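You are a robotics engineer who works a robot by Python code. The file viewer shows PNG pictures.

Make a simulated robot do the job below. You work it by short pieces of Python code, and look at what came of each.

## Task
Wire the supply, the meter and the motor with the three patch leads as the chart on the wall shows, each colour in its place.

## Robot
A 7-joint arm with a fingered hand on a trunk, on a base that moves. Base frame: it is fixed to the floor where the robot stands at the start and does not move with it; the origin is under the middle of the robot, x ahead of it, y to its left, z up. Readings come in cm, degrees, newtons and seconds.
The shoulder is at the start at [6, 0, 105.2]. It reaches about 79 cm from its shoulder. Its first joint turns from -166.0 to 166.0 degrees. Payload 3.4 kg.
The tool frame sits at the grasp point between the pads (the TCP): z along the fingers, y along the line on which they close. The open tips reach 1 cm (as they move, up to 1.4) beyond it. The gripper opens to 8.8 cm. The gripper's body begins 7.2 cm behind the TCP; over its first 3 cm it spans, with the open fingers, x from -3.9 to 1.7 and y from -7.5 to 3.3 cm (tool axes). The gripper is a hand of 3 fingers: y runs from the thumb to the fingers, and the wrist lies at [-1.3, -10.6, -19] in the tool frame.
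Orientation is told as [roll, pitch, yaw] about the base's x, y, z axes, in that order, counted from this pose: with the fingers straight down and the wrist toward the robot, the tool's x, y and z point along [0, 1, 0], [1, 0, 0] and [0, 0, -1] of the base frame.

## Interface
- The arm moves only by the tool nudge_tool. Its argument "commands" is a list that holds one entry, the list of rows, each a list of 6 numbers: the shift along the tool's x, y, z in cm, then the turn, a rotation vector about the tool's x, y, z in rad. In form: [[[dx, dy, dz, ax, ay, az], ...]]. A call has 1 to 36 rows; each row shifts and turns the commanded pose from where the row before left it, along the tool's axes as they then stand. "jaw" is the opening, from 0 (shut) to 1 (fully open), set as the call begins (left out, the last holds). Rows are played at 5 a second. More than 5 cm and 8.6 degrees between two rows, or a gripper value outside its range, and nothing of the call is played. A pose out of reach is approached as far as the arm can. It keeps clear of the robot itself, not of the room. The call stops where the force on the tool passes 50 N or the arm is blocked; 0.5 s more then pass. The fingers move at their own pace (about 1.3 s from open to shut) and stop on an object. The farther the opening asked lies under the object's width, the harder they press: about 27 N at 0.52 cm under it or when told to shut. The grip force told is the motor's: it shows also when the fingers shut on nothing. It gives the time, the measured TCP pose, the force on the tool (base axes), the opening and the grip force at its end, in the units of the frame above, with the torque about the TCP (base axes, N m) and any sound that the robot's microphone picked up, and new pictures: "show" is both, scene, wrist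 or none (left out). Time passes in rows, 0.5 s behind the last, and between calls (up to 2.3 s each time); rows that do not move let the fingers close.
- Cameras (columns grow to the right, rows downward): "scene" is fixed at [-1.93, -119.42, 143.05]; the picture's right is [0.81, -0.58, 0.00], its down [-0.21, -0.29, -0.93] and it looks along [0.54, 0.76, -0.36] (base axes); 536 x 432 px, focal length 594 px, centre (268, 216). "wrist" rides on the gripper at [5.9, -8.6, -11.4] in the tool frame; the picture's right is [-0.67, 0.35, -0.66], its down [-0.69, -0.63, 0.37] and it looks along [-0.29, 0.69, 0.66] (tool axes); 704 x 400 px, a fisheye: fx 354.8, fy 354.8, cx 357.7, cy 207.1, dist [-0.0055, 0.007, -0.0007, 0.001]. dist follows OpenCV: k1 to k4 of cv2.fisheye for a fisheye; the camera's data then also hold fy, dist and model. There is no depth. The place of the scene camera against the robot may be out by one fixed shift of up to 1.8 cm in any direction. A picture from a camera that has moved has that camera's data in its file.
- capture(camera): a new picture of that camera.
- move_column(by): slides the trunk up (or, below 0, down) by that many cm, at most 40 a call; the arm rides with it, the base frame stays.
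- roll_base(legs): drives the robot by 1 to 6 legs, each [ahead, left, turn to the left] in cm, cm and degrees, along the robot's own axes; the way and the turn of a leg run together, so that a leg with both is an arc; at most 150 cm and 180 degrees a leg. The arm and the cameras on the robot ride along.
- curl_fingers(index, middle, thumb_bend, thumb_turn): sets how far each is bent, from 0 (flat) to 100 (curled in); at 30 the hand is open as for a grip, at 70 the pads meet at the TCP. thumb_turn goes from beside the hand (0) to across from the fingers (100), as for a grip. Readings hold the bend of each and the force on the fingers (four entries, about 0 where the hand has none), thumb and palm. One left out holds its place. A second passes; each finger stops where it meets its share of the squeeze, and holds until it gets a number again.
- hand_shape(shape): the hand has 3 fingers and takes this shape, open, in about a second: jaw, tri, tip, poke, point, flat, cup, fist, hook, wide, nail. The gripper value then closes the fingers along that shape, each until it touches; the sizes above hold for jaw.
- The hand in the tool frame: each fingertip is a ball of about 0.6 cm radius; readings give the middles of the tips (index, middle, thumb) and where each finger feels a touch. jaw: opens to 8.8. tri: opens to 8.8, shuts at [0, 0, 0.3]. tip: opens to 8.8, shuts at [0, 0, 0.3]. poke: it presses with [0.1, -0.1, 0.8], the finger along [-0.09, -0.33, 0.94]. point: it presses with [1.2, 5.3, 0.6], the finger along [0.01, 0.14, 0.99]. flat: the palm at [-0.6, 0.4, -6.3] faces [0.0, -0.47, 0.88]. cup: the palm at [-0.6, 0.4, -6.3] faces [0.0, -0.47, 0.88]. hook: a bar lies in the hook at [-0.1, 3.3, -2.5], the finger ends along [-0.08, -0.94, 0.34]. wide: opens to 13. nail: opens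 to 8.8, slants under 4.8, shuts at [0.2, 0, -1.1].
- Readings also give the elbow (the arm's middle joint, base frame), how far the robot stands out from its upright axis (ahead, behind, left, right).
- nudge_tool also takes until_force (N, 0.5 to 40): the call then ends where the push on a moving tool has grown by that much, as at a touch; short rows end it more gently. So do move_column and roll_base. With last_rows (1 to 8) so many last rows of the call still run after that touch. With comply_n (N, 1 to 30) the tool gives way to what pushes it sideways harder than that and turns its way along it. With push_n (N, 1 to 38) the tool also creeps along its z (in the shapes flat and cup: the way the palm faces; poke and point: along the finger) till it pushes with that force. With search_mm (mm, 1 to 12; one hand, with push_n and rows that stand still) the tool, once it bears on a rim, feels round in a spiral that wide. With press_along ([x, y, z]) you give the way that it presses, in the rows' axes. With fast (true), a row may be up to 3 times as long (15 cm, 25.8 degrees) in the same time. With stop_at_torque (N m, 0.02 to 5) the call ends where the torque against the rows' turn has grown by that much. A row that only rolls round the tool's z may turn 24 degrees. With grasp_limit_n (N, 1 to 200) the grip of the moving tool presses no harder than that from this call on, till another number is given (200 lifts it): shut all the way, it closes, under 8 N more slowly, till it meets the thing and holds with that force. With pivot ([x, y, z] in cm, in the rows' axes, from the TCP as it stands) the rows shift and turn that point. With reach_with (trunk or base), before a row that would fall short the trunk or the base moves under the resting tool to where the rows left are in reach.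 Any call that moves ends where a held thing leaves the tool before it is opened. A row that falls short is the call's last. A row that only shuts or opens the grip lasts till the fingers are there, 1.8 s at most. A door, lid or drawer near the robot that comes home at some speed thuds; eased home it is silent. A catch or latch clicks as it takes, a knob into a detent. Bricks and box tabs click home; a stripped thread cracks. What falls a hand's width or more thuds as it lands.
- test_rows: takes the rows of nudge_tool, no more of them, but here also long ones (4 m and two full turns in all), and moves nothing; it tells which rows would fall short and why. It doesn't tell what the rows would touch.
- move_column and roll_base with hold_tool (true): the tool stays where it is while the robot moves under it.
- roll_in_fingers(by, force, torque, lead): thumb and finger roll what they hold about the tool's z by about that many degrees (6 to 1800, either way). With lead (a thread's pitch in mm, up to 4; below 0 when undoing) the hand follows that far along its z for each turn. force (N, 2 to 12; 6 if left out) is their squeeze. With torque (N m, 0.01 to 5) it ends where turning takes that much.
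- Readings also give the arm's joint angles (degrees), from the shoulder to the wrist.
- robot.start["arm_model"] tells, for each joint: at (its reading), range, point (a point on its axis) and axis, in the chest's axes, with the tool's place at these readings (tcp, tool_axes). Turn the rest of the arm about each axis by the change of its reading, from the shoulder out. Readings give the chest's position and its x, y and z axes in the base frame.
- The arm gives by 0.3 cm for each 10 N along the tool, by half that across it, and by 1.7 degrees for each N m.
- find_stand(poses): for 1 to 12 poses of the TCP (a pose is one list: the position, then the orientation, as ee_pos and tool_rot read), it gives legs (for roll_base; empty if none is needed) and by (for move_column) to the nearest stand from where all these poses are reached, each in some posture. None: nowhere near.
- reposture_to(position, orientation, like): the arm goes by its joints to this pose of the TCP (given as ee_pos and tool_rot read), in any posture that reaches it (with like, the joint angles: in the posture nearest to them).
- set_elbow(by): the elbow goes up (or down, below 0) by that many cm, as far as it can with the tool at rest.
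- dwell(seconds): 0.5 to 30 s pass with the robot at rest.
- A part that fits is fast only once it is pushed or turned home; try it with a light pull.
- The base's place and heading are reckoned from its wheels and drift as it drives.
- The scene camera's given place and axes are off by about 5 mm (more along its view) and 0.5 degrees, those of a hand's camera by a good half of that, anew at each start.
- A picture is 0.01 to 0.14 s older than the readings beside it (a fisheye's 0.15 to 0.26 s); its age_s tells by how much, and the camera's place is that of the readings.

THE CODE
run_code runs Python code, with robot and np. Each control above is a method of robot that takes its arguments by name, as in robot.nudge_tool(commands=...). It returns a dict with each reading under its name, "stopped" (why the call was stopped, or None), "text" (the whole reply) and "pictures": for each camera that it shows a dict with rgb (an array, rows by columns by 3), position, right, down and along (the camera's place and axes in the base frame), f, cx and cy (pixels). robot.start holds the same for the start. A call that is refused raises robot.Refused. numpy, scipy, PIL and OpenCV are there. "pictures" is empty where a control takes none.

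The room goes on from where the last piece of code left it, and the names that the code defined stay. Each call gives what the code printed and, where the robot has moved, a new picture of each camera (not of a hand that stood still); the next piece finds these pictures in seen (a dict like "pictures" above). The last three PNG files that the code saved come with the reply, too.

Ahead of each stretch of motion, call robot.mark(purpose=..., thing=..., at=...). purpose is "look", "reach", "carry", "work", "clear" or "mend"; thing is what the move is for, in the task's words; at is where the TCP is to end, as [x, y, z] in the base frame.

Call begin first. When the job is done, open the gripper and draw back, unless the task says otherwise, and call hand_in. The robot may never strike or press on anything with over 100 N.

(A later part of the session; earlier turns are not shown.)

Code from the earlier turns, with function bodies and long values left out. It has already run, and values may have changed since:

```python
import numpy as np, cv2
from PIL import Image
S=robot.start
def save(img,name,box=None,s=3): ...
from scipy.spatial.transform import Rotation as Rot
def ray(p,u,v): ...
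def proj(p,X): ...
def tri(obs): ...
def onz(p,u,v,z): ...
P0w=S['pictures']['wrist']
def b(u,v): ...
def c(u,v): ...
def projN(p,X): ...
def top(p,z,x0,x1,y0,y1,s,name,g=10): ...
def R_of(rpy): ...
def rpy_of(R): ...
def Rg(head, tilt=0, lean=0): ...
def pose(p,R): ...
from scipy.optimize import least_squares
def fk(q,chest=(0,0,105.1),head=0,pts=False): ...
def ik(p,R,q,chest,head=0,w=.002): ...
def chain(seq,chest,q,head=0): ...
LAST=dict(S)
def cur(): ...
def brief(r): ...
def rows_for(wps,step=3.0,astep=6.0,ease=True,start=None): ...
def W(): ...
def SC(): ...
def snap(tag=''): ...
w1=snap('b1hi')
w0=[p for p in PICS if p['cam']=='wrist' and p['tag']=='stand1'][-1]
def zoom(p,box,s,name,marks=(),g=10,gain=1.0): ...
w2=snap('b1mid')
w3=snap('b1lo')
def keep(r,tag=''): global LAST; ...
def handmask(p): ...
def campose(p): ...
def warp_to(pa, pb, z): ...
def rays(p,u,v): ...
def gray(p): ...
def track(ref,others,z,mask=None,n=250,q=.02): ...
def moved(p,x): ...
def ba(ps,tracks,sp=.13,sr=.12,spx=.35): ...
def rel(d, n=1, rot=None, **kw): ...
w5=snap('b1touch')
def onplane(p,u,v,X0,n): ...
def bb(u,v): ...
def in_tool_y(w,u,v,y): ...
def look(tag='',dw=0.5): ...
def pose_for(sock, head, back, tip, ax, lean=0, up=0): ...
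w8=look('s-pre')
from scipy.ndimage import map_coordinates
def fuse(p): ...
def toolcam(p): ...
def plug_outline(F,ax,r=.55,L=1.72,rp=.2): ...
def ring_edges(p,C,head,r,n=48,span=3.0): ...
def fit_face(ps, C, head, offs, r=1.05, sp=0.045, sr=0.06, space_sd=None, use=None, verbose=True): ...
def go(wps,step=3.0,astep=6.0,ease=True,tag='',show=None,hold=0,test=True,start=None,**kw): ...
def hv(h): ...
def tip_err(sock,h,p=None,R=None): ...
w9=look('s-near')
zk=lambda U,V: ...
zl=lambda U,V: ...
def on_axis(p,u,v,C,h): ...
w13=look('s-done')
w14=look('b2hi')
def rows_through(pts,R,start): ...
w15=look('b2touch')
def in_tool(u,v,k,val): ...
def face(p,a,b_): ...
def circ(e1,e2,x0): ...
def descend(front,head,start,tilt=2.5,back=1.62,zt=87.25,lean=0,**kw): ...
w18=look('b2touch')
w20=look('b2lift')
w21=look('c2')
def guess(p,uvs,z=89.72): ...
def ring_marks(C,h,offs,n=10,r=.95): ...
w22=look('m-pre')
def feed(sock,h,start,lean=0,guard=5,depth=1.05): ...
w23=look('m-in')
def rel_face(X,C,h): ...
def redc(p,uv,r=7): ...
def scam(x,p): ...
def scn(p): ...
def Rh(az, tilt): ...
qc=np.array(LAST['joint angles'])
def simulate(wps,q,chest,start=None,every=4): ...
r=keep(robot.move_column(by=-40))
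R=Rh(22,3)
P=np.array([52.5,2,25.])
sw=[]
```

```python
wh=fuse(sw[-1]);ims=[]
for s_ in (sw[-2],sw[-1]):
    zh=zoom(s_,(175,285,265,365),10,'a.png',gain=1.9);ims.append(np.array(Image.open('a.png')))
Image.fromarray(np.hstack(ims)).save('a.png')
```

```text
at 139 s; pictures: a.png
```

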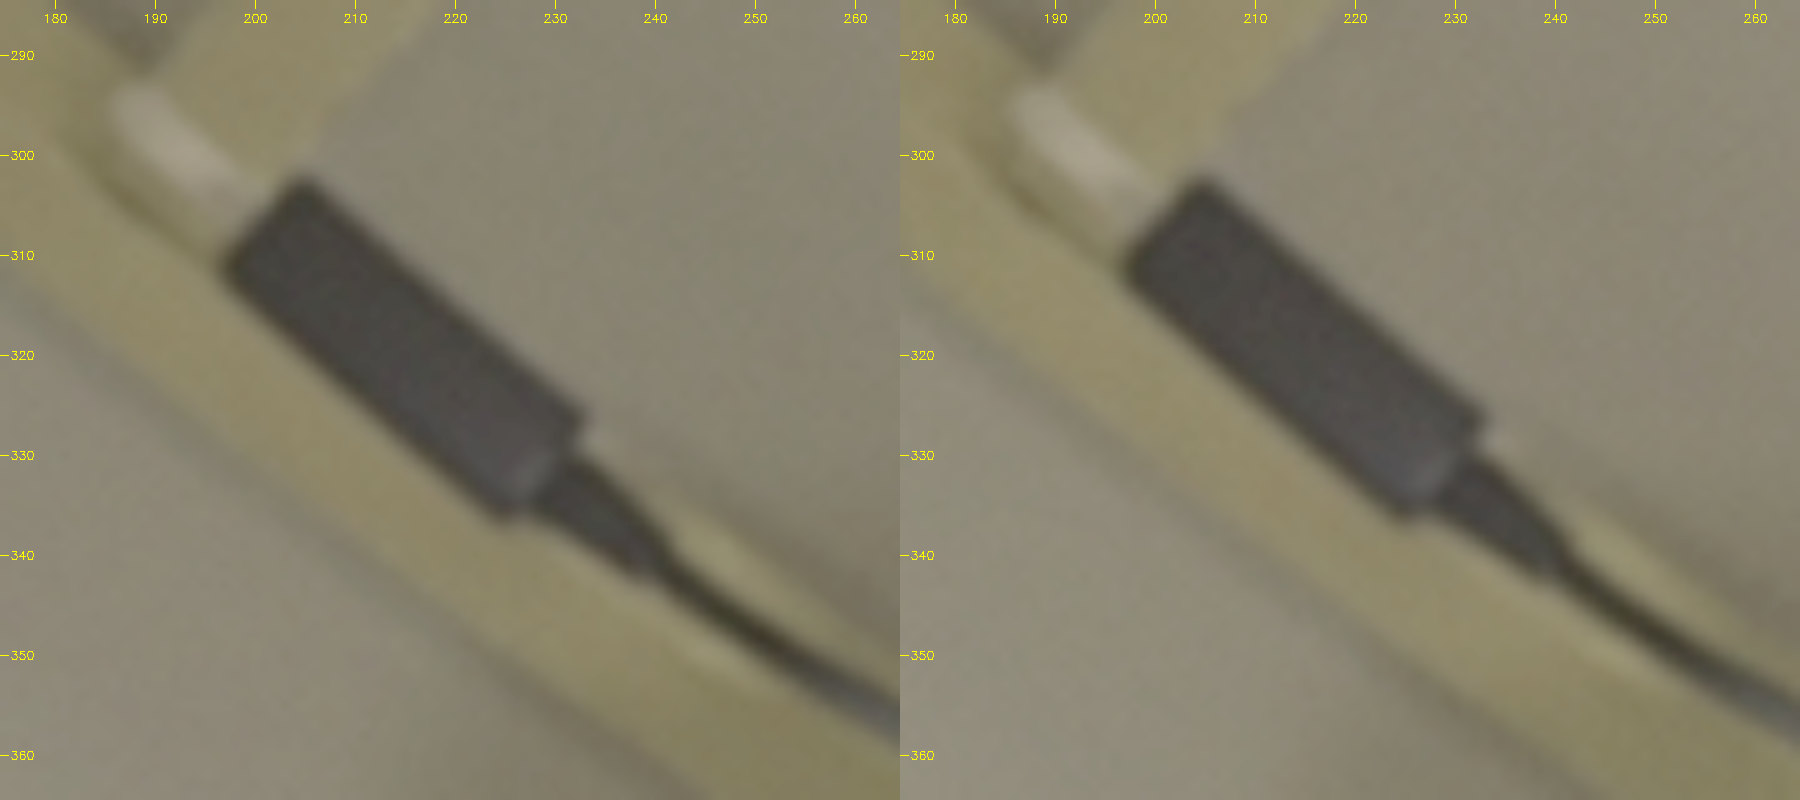

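```python
def fit_plug(views,F0,a0,sa=.15):
    # views: list of (picture, {distance along the axis from the body's front: pixel})
    a0=np.array(a0,float);u=np.cross(a0,[.3,.5,.1]);u/=np.linalg.norm(u);v=np.cross(a0,u)
    ax=lambda x:(a0+u*x[3]+v*x[4])/np.linalg.norm(a0+u*x[3]+v*x[4])
    def f(x): return np.r_[np.concatenate([(proj(p,x[:3]+ax(x)*d)-uv)/(.8 if d>0 else .4) for p,o in views for d,uv in o.items()]),x[3:]/sa]
    s=least_squares(f,np.r_[F0,0,0]);print('front',s.x[:3],'axis',ax(s.x),'sd',np.sqrt(np.diag(np.linalg.inv(s.jac.T@s.jac))),'res',np.abs(s.fun).max().round(2));return s.x[:3],ax(s.x)
V1=(wh,{1.65:zh(115,95),0:zh(260,221),-3:zh(548,471),-4:zh(660,570)})
F,ax=fit_plug([V1],[52,2,20],[0,0,-1])
R=Rh(22,2);pp=F-ax*1.62-R[:,2]*5.5
print(pp,robot.test_rows(commands=[rows_for([(pp,R),(pp+R[:,2]*5.5,R)])])['text'])
```

```text
front [53.924  2.048 23.202] axis [ 0.211  0.242 -0.947] sd [0.338 0.268 0.062 0.044 0.116] res 2.22
[48.487 -0.403 24.928] every row is in reach
fingertips at the last pose, as now bent (base frame): [[52.9, 4.4, 24.2], [52.9, 4.4, 25.6], [55.0, -0.9, 24.7]]
at 139 s; pictures: scene, wrist
```

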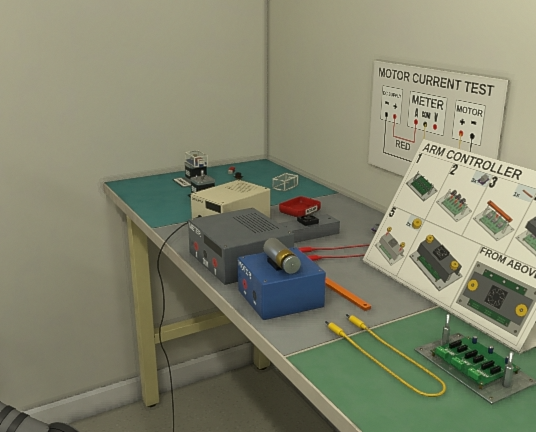

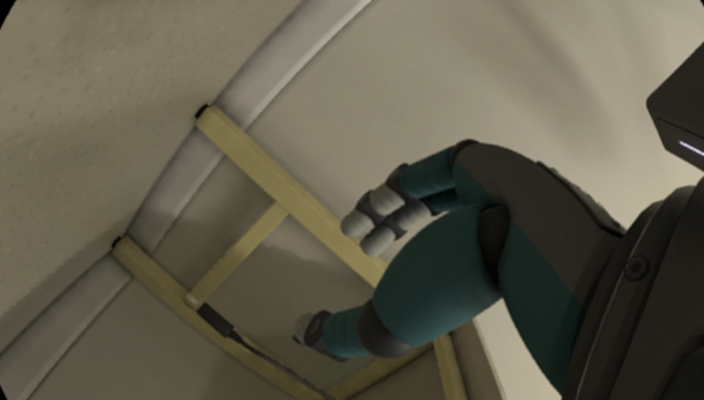

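```python
go([(pp,R)],step=2.2)
w25=look('hang2',1.0);f25=fuse(w25)
uv=proj(f25,F);print(uv)
zh2=zoom(f25,(215,215,345,335),8,'a.png',gain=1.9,marks=[F+ax*d for d in (1.65,0,-3,-4)])
```

```text
{'stopped': None, 't': 140.8, 'ee_pos': [48.55, -0.21, 24.92], 'tool_rot': [-88.0, 0.3, 112.2], 'force': [-1.1, 0.8, -0.3], 'wrist_torque': [0.03, -0.01, 0.01], 'finger_gap': 4.36, 'grasp_force': 0.2, 'finger forces': [0.1, 0.0, 0.0, 0.1, 0.0, 0.0], 'fingertips': [[0.54, 2.77, 0.4], [-0.95, 2.74, 0.32], [-0.04, -2.95, 0.33]], 'joint angles': [40.7, 107.1, 17.7, 56.7, 70.1, 76.7, 110.7]}
  > joints allow a turn about the tool's z of: [10.0, -60.0]
[257.391 277.083]
at 142 s; pictures: scene, wrist, a.png
```

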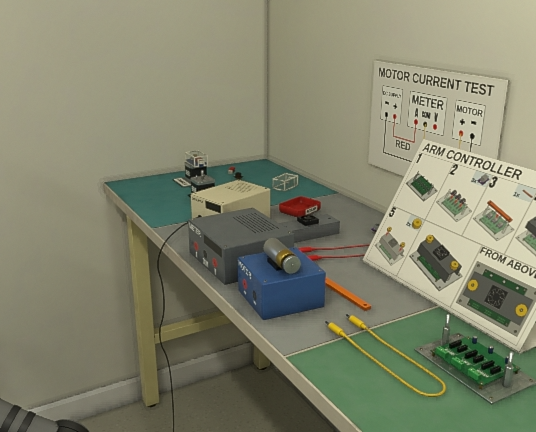

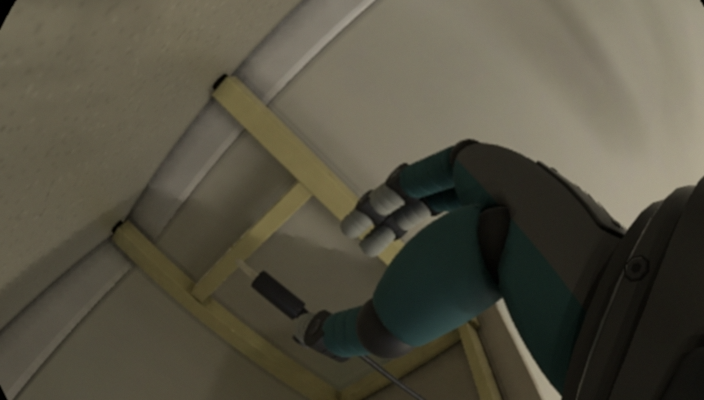

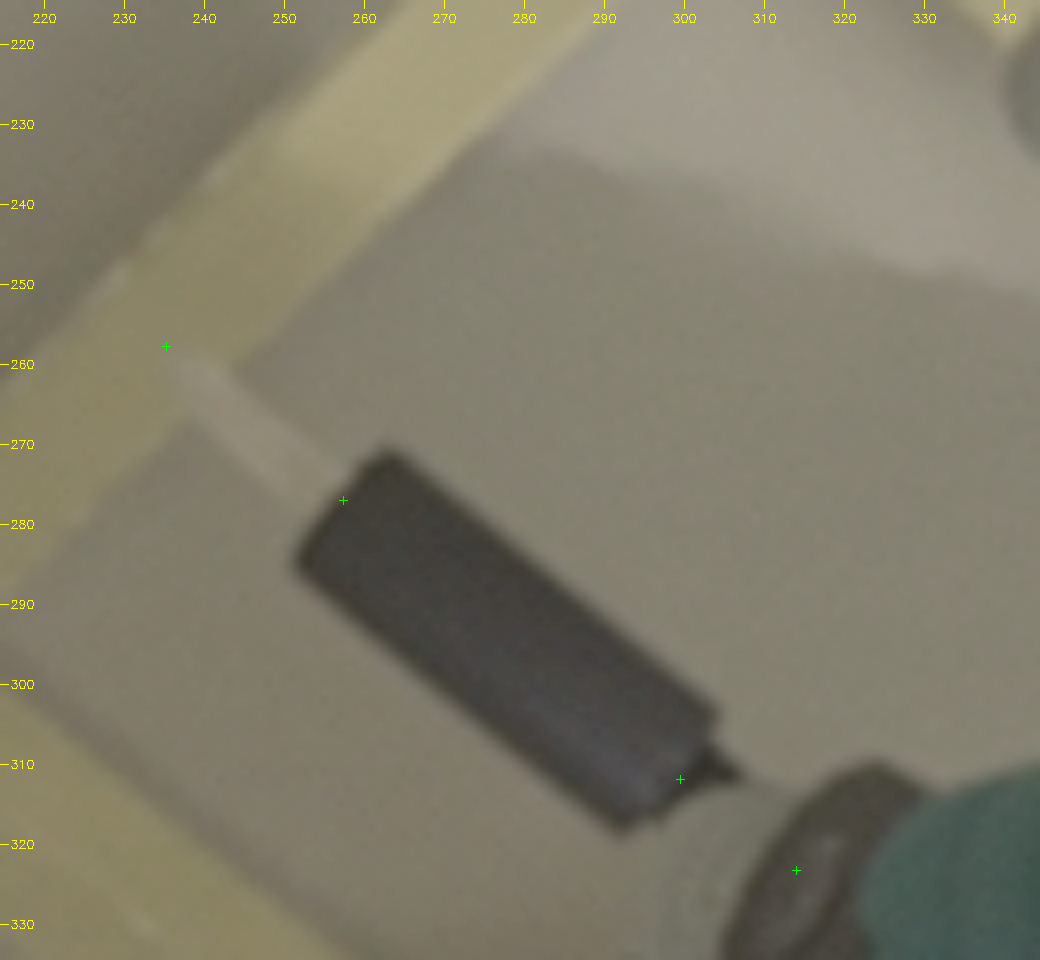

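```python
V2=(f25,{0:zh2(341,506),-3:zh2(671,776)})
V1=(wh,{0:zh(260,221),-3:zh(548,471),-4:zh(660,570)})
F,ax=fit_plug([V1,V2],F,[0,0,-1],sa=.12)
def grasp_R(ax,az,tilt):
    u=hv(az);u=u-ax*(u@ax);u/=np.linalg.norm(u);t=np.radians(tilt);x=ax*np.cos(t)-u*np.sin(t);z=u*np.cos(t)+ax*np.sin(t);return np.stack([x,np.cross(z,x),z],1)
R=grasp_R(ax,22,3);pg=F-ax*1.62-R@np.array([0,-.05,.25]);print(pg,rpy_of(R))
print(robot.test_rows(commands=[rows_for([(pg,R)],1.5,3)])['text'])
```

```text
front [54.027  2.125 23.212] axis [ 0.16   0.196 -0.967] sd [0.099 0.099 0.033 0.019 0.062] res 2.31
[53.519  1.766 24.744] [-99.811  -7.168 112.   ]
would fall short: row 4, 5, 6 (row 4: joint 2 at its end (1 is at the shoulder); short by 0.5 cm and 1.0 degrees; the last pose is in reach with the trunk moved by -10.0 cm; with reach_with the robot looks for a place from which the rows are in reach)
fingertips at the last pose, as now bent (base frame): [[52.9, 4.4, 24.7], [52.6, 4.1, 26.0], [54.8, -0.9, 24.4]]
at 142 s; pictures: scene, wrist
```

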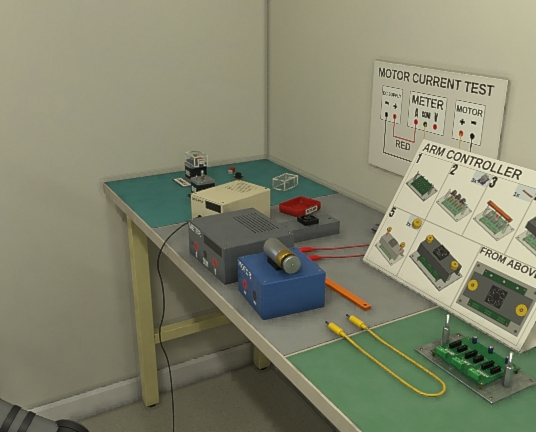

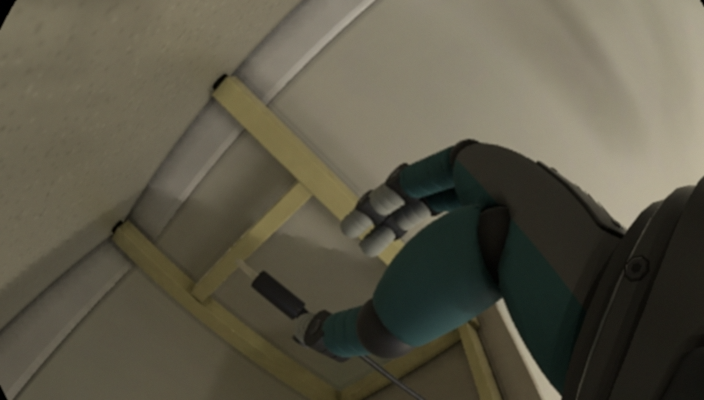

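```python
def sil_pts(p,F,ax,r,L=3.0,side=(.25,2.75),caps=(1,1),nside=14):
    # silhouette samples of the plug's body: 3D points and outward normals in the picture
    v=F-ax*L/2-p['position'];s=np.cross(ax,v);s/=np.linalg.norm(s);t=np.cross(s,ax);t*=np.sign(t@v);P=[];T=[]
    for k in (1,-1):
        sd=side if np.ndim(side[0])==0 else side[0 if k==1 else 1]
        for d in np.linspace(sd[0],sd[1],nside): P.append(F-ax*d+s*r*k);T.append(ax)
    for e,(C,sg) in enumerate(((F,1),(F-ax*L,-1))):
        if not caps[e]: continue
        far=np.sign((p['position']-C)@ax*sg)
        for a in np.radians([40,50,60,120,130,140]): P.append(C+r*(s*np.cos(a)+t*far*np.sin(a)));T.append(-s*np.sin(a)+t*far*np.cos(a))
    P=np.array(P);T=np.array(T);U=np.stack(projN(p,P),1);D=np.stack(projN(p,P+.01*T),1)-U;N=np.stack([D[:,1],-D[:,0]],1);N/=np.linalg.norm(N,axis=1)[:,None]
    c0=proj(p,F-ax*L/2);N*=np.sign(((U-c0)*N).sum(1))[:,None];return U,N
def edge_on(p,U,N,span=2.5):
    im=p['rgb'].astype(float);s=np.arange(-span,span+.01,.1);out=[];wt=[]
    for u,n in zip(U,N):
        pr=np.stack([map_coordinates(im[...,k],[u[1]+n[1]*s,u[0]+n[0]*s],order=1) for k in range(3)],1);g=np.linalg.norm(np.gradient(pr,axis=0),axis=1);g=np.convolve(g,np.ones(9)/9,'same');i=g.argmax()
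        k=(g>.6*g[i])&(abs(s-s[i])<1.6);out.append(u+n*(s[k]@g[k]/g[k].sum()));wt.append(min(1,g[i]/.8)*(3<i<len(s)-4))
    return np.array(out),np.array(wt)
def fit_sil(views,F,ax,r=.59,sr=.02,extra=None):
    a0=ax/np.linalg.norm(ax);u=np.cross(a0,[.3,.5,.1]);u/=np.linalg.norm(u);v=np.cross(a0,u);A=lambda x:(a0+u*x[3]+v*x[4])/np.linalg.norm(a0+u*x[3]+v*x[4])
    x=np.r_[F,0,0,r]
    for it in range(3):
        E=[edge_on(p,*sil_pts(p,x[:3],A(x),x[5],**kw)) for p,kw in views]
        def f(x):
            res=[]
            for (p,kw),(e,w) in zip(views,E): U,N=sil_pts(p,x[:3],A(x),x[5],**kw);res.append(((e-U)*N).sum(1)*w/.35)
            return np.r_[np.concatenate(res),(x[5]-r)/sr,x[3:5]/.3,extra(x[:3],A(x)) if extra else []]
        s=least_squares(f,x,loss='soft_l1');x=s.x
    print('front',x[:3],'axis',A(x),'r %.3f'%x[5],'sd',np.sqrt(np.diag(np.linalg.inv(s.jac.T@s.jac))),'rms %.2f'%(.35*np.sqrt(np.mean(s.fun**2))));return x[:3],A(x),x[5]
F2,ax2,r2=fit_sil([(wh,dict(caps=(1,0))),(f25,dict(caps=(1,0)))],F,ax)
fit_sil([(f25,dict(caps=(1,0)))],F,ax,r=r2,sr=.002);fit_sil([(wh,dict(caps=(1,0)))],F,ax,r=r2,sr=.002);
zoom(f25,(215,245,345,335),8,'a.png',gain=1.9,marks=list(sil_pts(f25,F2,ax2,r2)[0]));
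```

```text
front [54.06   2.132 23.268] axis [ 0.24   0.26  -0.935] r 0.577 sd [0.048 0.048 0.028 0.011 0.041 0.003] rms 0.11
front [54.034  2.108 23.27 ] axis [ 0.258  0.284 -0.924] r 0.577 sd [0.136 0.153 0.077 0.02  0.107 0.002] rms 0.06
front [54.31  2.32 23.32] axis [ 0.268  0.277 -0.923] r 0.577 sd [0.29  0.228 0.096 0.06  0.16  0.002] rms 0.07
at 142 s; pictures: a.png
```

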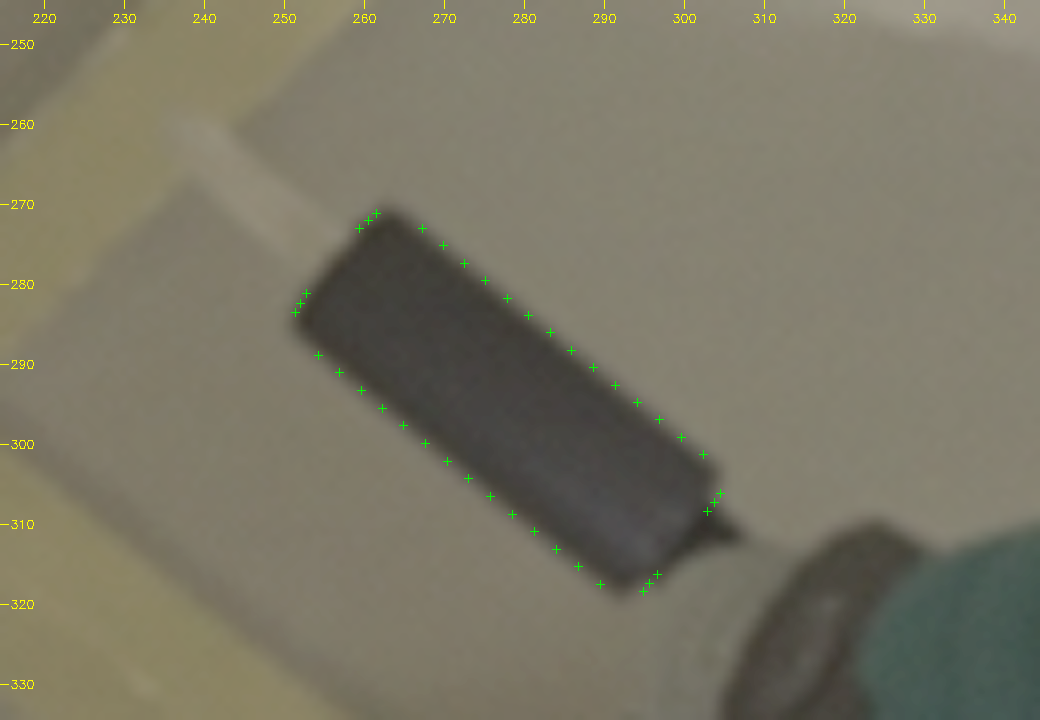

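```python
F,ax=F2,ax2
R=grasp_R(ax,20,4);pg=F-ax*1.62-R@np.array([0,-.05,.25]);print(pg,rpy_of(R))
rows=rows_for([(pg,R)],1.2,3,start=(f25['tp'],f25['tR']));print(robot.test_rows(commands=[rows])['text'])
r=keep(robot.nudge_tool(commands=[rows],reach_with='trunk',jaw=0.36));brief(r);print(r['trunk travel left (down, up)'])
w26=look('hang3',1.0);f26=fuse(w26)
F3,ax3,_=fit_sil([(f26,dict(caps=(1,0),side=(.25,1.4)))],F,ax,r=r2,sr=.002,extra=lambda F_,a_:(a_-ax)/.05)
print('tool',f26['tR'].T@(F3-f26['tp']),f26['tR'].T@ax3,'| before',f26['tR'].T@(F-f26['tp']))
zoom(f26,(262,205,382,325),8,'a.png',gain=1.9,marks=list(sil_pts(f26,F3,ax3,r2)[0]));
```

```text
[53.422  1.684 24.73 ] [-104.356   -9.84   110.   ]
would fall short: row 5, 6, 7, 8 (row 5: joint 2 at its end (1 is at the shoulder); short by 0.6 cm and 2.0 degrees; the last pose is in reach with the trunk moved by -10.0 cm; with reach_with the robot looks for a place from which the rows are in reach)
fingertips at the last pose, as now bent (base frame): [[52.8, 4.3, 24.8], [52.5, 4.0, 26.1], [54.6, -1.1, 24.3]]
{'stopped': None, 't': 146.5, 'ee_pos': [53.3, 1.58, 24.78], 'tool_rot': [-104.3, -9.9, 110.0], 'force': [0.3, -0.8, -0.3], 'wrist_torque': [-0.04, -0.03, 0.0], 'finger_gap': 3.12, 'grasp_force': 0.2, 'finger forces': [0.1, 0.0, 0.0, 0.1, 0.0, 0.0], 'fingertips': [[0.5, 2.23, 0.42], [-0.86, 2.16, 0.3], [0.02, -2.28, 0.33]], 'joint angles': [35.7, 103.7, 21.3, 57.4, 83.1, 89.0, 109.7]}
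  > joints allow a turn about the tool's z of: [20.0, -120.0]
  > moved under the tool (ahead, left, up): [0.0, 0.0, -10.0]
[-2.6, 56.4]
front [53.996  2.036 23.18 ] axis [ 0.231  0.252 -0.94 ] r 0.577 sd [0.052 0.072 0.051 0.009 0.046 0.002] rms 0.08
tool [ 1.806 -0.046  0.337] [ 0.998 -0.006  0.059] | before [1.757 0.037 0.445]
at 148 s; pictures: scene, wrist, a.png
```

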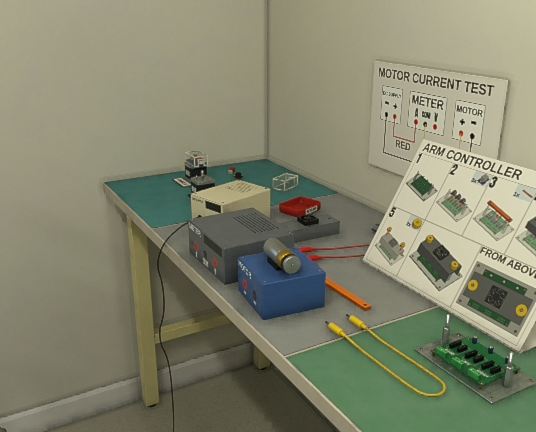

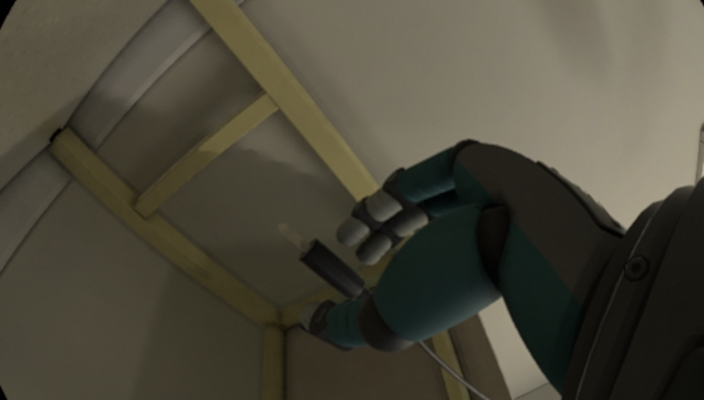

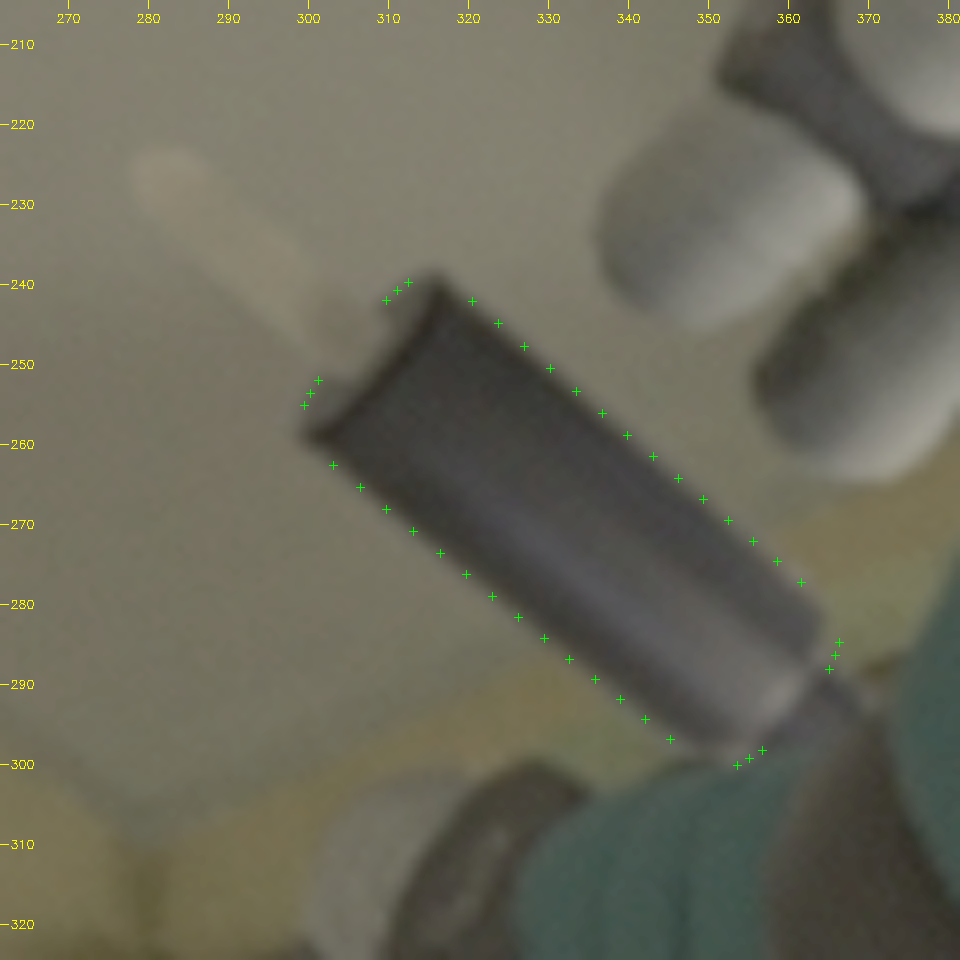

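```python
r=keep(robot.nudge_tool(commands=[[[0.2,0,0.02,0,0,0],[0.]*6]]));brief(r)
r=keep(robot.nudge_tool(commands=[[[0.]*6]*2],jaw=0.0,grasp_limit_n=15));brief(r)
w27=look('hanggrip');brief(LAST)
def inhand(w,F=(1.6,-.05,.35),ax=(1,0,.05),name='a.png',r=None,sr=.002):
    tc=toolcam(w);F=np.array(F,float);ax=np.array(ax,float);ax/=np.linalg.norm(ax)
    F,ax,r_=fit_sil([(tc,dict(caps=(1,0),side=((.15,.75),(.15,.75)),nside=8))],F,ax,r=r or r2,sr=sr)
    zoom(tc,(262,205,352,295),10,name,gain=1.7,marks=list(sil_pts(tc,F,ax,r_,caps=(1,0),side=(.15,.75),nside=4)[0])+[F+ax*1.65]);return F,ax
inhand(w27);
```

```text
{'stopped': None, 't': 148.2, 'ee_pos': [53.39, 1.6, 24.57], 'tool_rot': [-104.3, -9.9, 110.0], 'force': [0.3, -0.1, -0.1], 'wrist_torque': [0.03, -0.03, -0.02], 'finger_gap': 3.12, 'grasp_force': 0.1, 'finger forces': [0.0, 0.0, 0.0, 0.0, 0.0, 0.0], 'fingertips': [[0.5, 2.23, 0.42], [-0.86, 2.16, 0.3], [0.02, -2.28, 0.33]], 'joint angles': [35.6, 104.1, 21.3, 56.8, 83.1, 88.9, 109.8]}
  > joints allow a turn about the tool's z of: [20.0, -120.0]
{'stopped': 'stopped in row 2: the held thing left the tool; the commanded pose is now the measured one', 't': 150.5, 'ee_pos': [53.41, 1.6, 24.58], 'tool_rot': [-104.3, -9.9, 109.9], 'force': [0.6, -1.4, -1.0], 'wrist_torque': [0.03, 0.0, -0.02], 'finger_gap': 0.0, 'grasp_force': 10.6, 'finger forces': [0.0, 0.1, 0.0, 0.0, 0.1, 0.0], 'fingertips': [[0.47, 0.12, 0.37], [-1.03, 0.59, 0.42], [-0.22, -0.02, 0.11]], 'joint angles': [35.6, 104.1, 21.3, 56.8, 83.2, 88.9, 109.8]}
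  > mean force: [0.08, -0.02, -0.01]
  > joints allow a turn about the tool's z of: [20.0, -230.0]
  > stopped in row 2: the held thing left the tool; the commanded pose is now the measured one
{'stopped': None, 't': 151.3, 'ee_pos': [53.41, 1.6, 24.58], 'tool_rot': [-104.3, -9.9, 109.9], 'force': [-0.3, 0.0, -0.1], 'wrist_torque': [-0.03, -0.04, 0.0], 'finger_gap': 0.0, 'grasp_force': 14.9, 'finger forces': [0.0, 0.0, 0.1, 0.0, 0.0, 0.1], 'fingertips': [[0.45, -0.21, 0.16], [-1.04, 0.47, 0.35], [-0.14, 0.21, 0.0]], 'joint angles': [35.6, 104.1, 21.3, 56.8, 83.2, 88.9, 109.8]}
  > mean force: [-0.29, -0.02, 0.05]
front [1.269 0.92  1.639] axis [ 0.996 -0.034  0.084] r 0.577 sd [0.092 0.168 0.26  0.137 0.136 0.002] rms 0.25
at 152 s; pictures: scene, wrist, a.png
```

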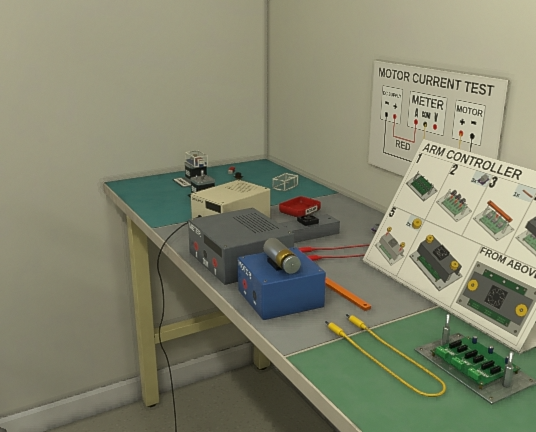

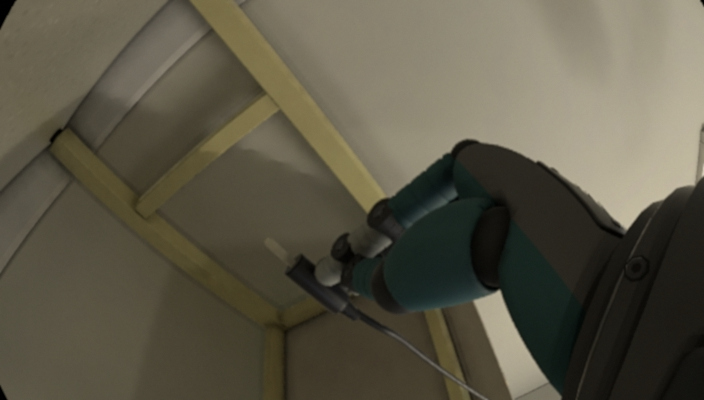

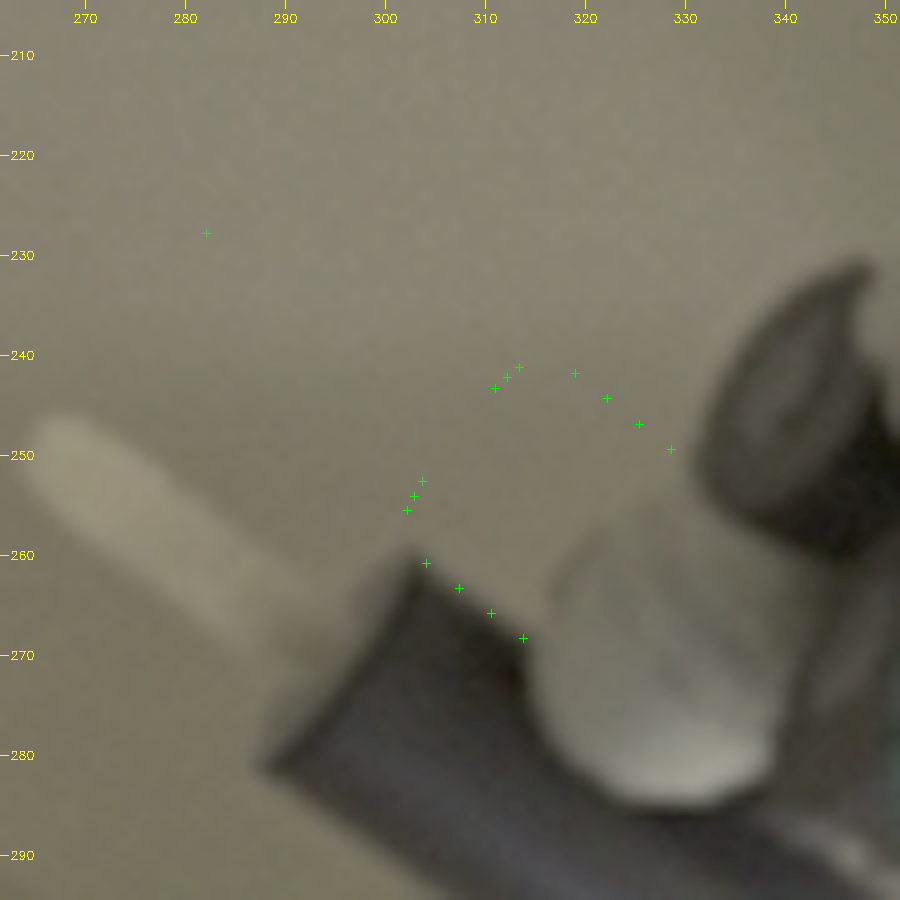

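```python
F4,ax4,r4=fit_sil([(wh,dict(caps=(1,0))),(f25,dict(caps=(1,0))),(f26,dict(caps=(0,0),side=(.25,2.3)))],F3,ax3,sr=.1)
print('tool',f26['tR'].T@(F4-f26['tp']),f26['tR'].T@ax4)
for nm,w,F_,a_ in (('w18',w18,(1.62,-.15,.55),(1,0,.044)),('w15',w15,(1.8,-.1,.45),(1,0,.01)),('w5',w5,(1.55,-.4,1.0),(1,0,.2))):
    print(nm);fit_sil([(toolcam(w),dict(caps=(0,0),side=(.25,2.2)))],np.array(F_),np.array(a_),r=.577,sr=.002,extra=lambda F,a:np.r_[(F[0]-F_[0])/.02,(a-a_/np.linalg.norm(a_))/.03])
for nm,w in (('w8',w8),('w9',w9),('w20',w20),('w21',w21),('w22',w22),('w23',w23)):
    print(nm);inhand(w,*(((1.6,-.15,.75),(1,0,.14)) if nm in('w8','w9') else ((1.6,0,.5),(1,0,.02))),name='t.png')
save(seen['wrist']['rgb'],'a.png',(230,170,430,370),5)
```

```text
front [54.065  2.134 23.261] axis [ 0.228  0.248 -0.941] r 0.578 sd [0.029 0.034 0.02  0.006 0.029 0.002] rms 0.12
tool [1.765 0.036 0.449] [ 0.998 -0.009  0.055]
w18
front [ 1.62  -0.294  0.322] axis [ 0.999 -0.008  0.033] r 0.577 sd [0.02  0.061 0.089 0.023 0.023 0.002] rms 0.20
w15
front [ 1.8   -0.283  0.083] axis [ 1.    -0.006  0.002] r 0.577 sd [0.02  0.058 0.082 0.021 0.022 0.002] rms 0.17
w5
front [ 1.55  -0.644  0.667] axis [ 0.981 -0.024  0.194] r 0.577 sd [0.02  0.058 0.097 0.026 0.02  0.002] rms 0.21
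w8
front [ 1.734 -0.4    0.426] axis [0.967 0.091 0.237] r 0.577 sd [0.049 0.072 0.108 0.098 0.083 0.002] rms 0.13
w9
front [ 1.719 -0.384  0.463] axis [0.962 0.096 0.256] r 0.577 sd [0.047 0.071 0.106 0.093 0.078 0.002] rms 0.11
w20
front [ 1.647 -0.216  0.25 ] axis [ 1.     0.006 -0.008] r 0.577 sd [0.053 0.078 0.11  0.092 0.092 0.002] rms 0.17
w21
front [ 1.757 -0.321  0.066] axis [0.997 0.047 0.053] r 0.577 sd [0.053 0.074 0.105 0.089 0.09  0.002] rms 0.15
w22
front [ 1.745 -0.354  0.029] axis [ 1.    -0.001  0.007] r 0.577 sd [0.05  0.07  0.098 0.086 0.088 0.002] rms 0.09
w23
front [ 1.859 -0.464 -0.15 ] axis [0.996 0.082 0.021] r 0.577 sd [0.051 0.079 0.112 0.083 0.086 0.002] rms 0.25
at 152 s; pictures: t.png, a.png
```

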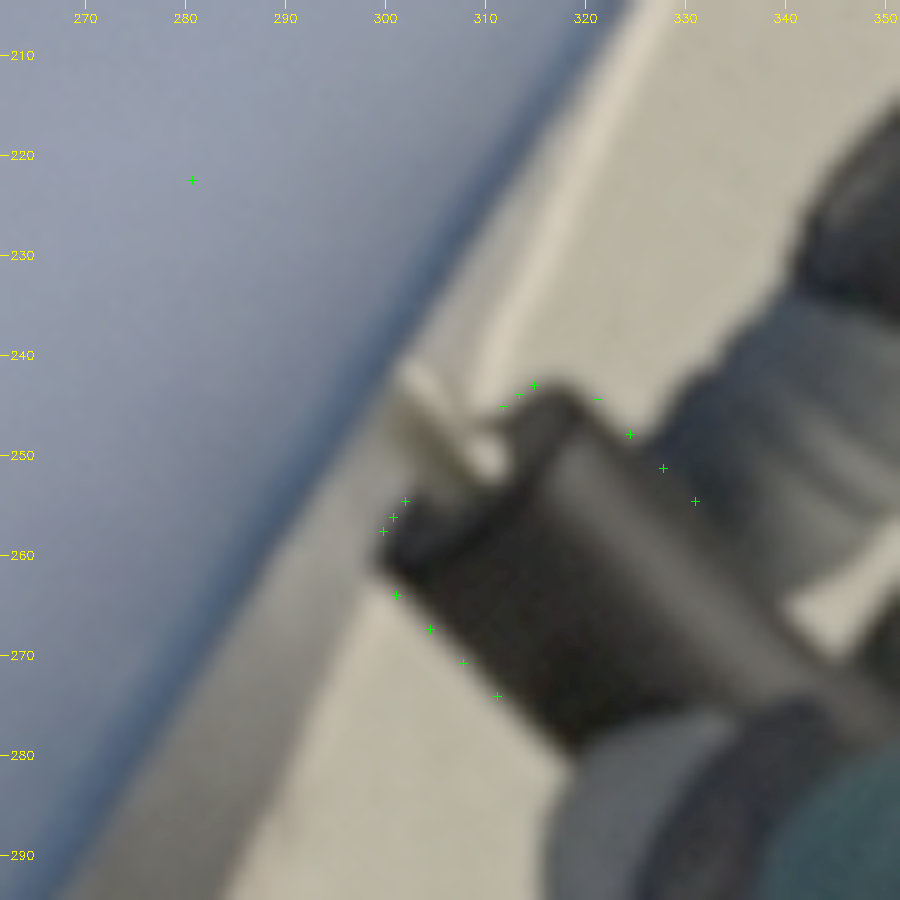

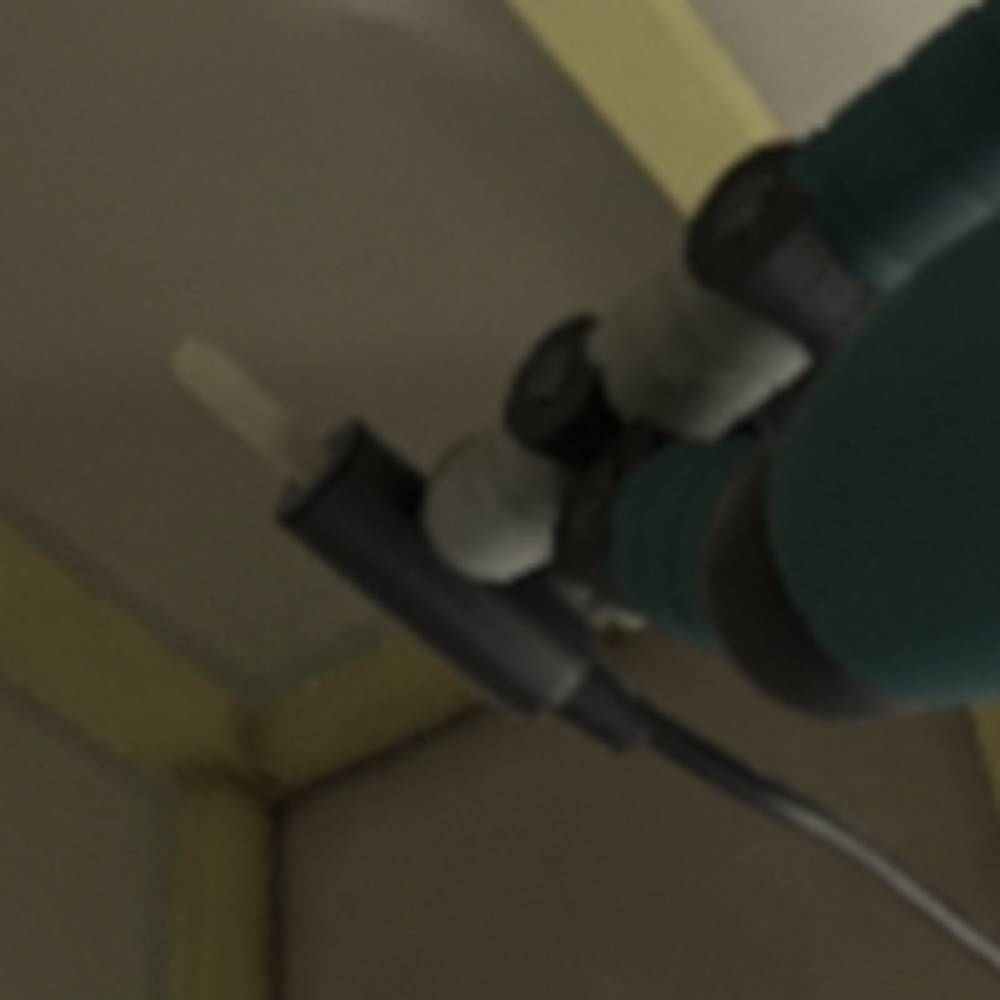

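```python
def ball_pts(tc,C,R,angs):
    v=C-tc['position'];d=np.linalg.norm(v);v=v/d;a=np.array(tc['right'])-v*(v@tc['right']);a/=np.linalg.norm(a);b_=np.cross(v,a);th=np.arcsin(R/d)
    an=np.radians(angs);D=v*np.cos(th)+np.sin(th)*(np.outer(np.cos(an),a)+np.outer(np.sin(an),b_));U=np.stack(projN(tc,tc['position']+D*d),1);N=U-proj(tc,C);return U,N/np.linalg.norm(N,axis=1)[:,None]
sets=[P0w,w0,w1,w2,w3,w13,w14,wh,f25,f26,w18]
sets=[dict(w,tips=np.array(S['fingertips'])) if 'tips' not in w else w for w in sets]
ims=[]
for w in (sets[0],w1,w13,wh):
    tc=toolcam(w);row=[]
    for k in (0,1,2):
        u,v=proj(tc,w['tips'][k]).round().astype(int);v=min(v,372)
        zoom(tc,(u-26,v-26,u+26,v+26),8,'t.png',gain=1.6,marks=list(ball_pts(tc,w['tips'][k],.6,np.arange(0,360,20))[0]));row.append(np.array(Image.open('t.png')))
    ims.append(np.vstack(row))
Image.fromarray(np.hstack(ims)).save('a.png')
import os;os.remove('t.png')
```

```text
at 152 s; pictures: a.png
```

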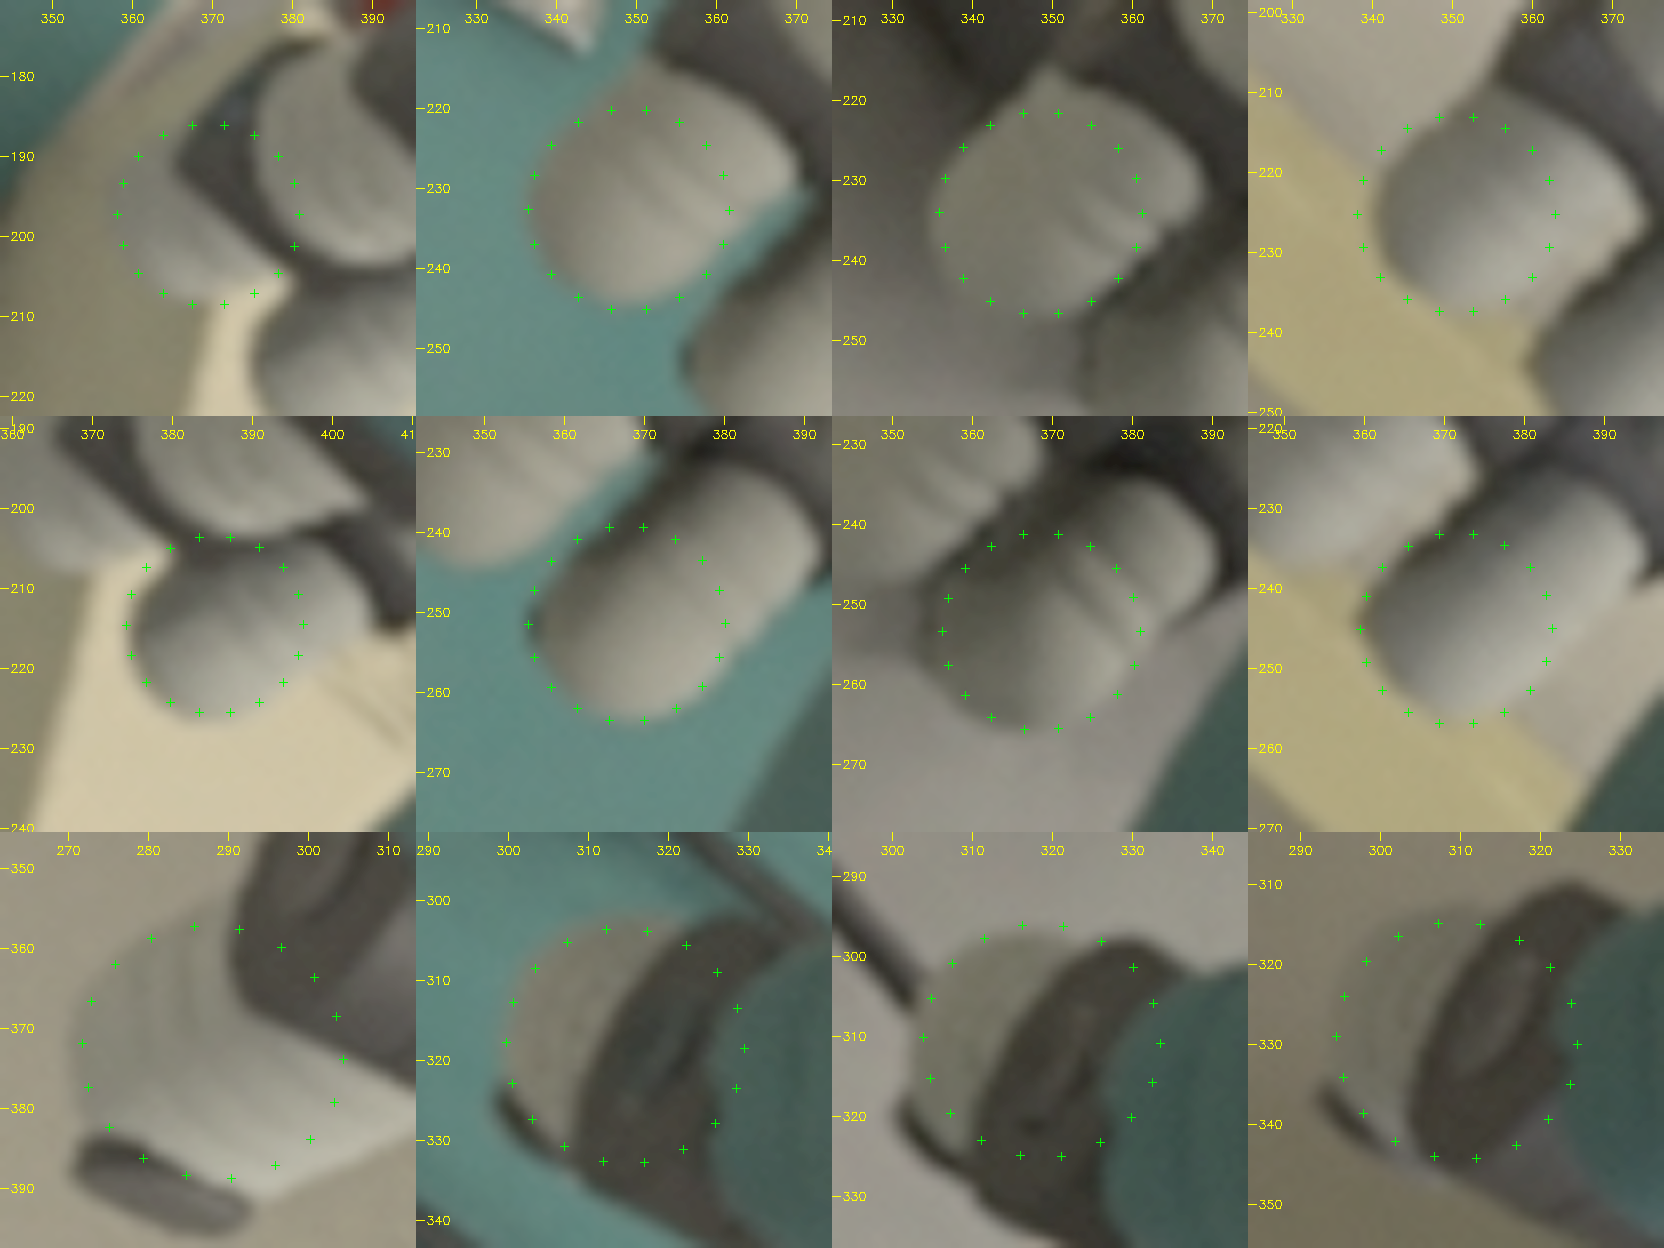

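```python
r=keep(robot.nudge_tool(commands=[[[0,0,0.1,0,0,0]]*3],jaw=0.33));brief(r)
keep(robot.dwell(seconds=8))
ws=[look('hang4') for i in range(3)]
for w in ws:
    tc=toolcam(w);F5,ax5,_=fit_sil([(tc,dict(caps=(0,0),side=(.25,2.0)))],np.array([1.6,0,.1]),np.array([1,0,.055]),r=.578,sr=.002,extra=lambda F,a:np.r_[(F[0]-1.6)/.02,(a-[.998,-.009,.055])/.06])
zoom(tc,(262,195,382,325),8,'a.png',gain=1.9,marks=list(sil_pts(tc,F5,ax5,.578)[0]));
```

```text
{'stopped': None, 't': 155.9, 'ee_pos': [53.58, 1.65, 24.7], 'tool_rot': [-104.3, -9.9, 109.9], 'force': [0.5, -0.1, 0.4], 'wrist_torque': [-0.01, 0.0, -0.03], 'finger_gap': 2.81, 'grasp_force': 0.0, 'finger forces': [0.1, 0.0, 0.0, 0.0, 0.1, 0.0], 'fingertips': [[0.61, 2.11, 0.39], [-0.86, 2.12, 0.26], [-0.01, -1.99, 0.31]], 'joint angles': [35.3, 104.2, 21.5, 56.3, 83.2, 88.8, 110.2]}
  > joints allow a turn about the tool's z of: [20.0, -230.0]
front [1.6   0.081 0.048] axis [ 0.999 -0.031  0.014] r 0.578 sd [0.02  0.069 0.094 0.046 0.047 0.002] rms 0.16
front [1.6   0.075 0.042] axis [ 0.999 -0.031  0.014] r 0.578 sd [0.02  0.069 0.094 0.046 0.047 0.002] rms 0.16
front [1.6   0.081 0.05 ] axis [ 0.999 -0.03   0.018] r 0.578 sd [0.02  0.068 0.093 0.045 0.046 0.002] rms 0.14
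at 166 s; pictures: scene, wrist, a.png
```

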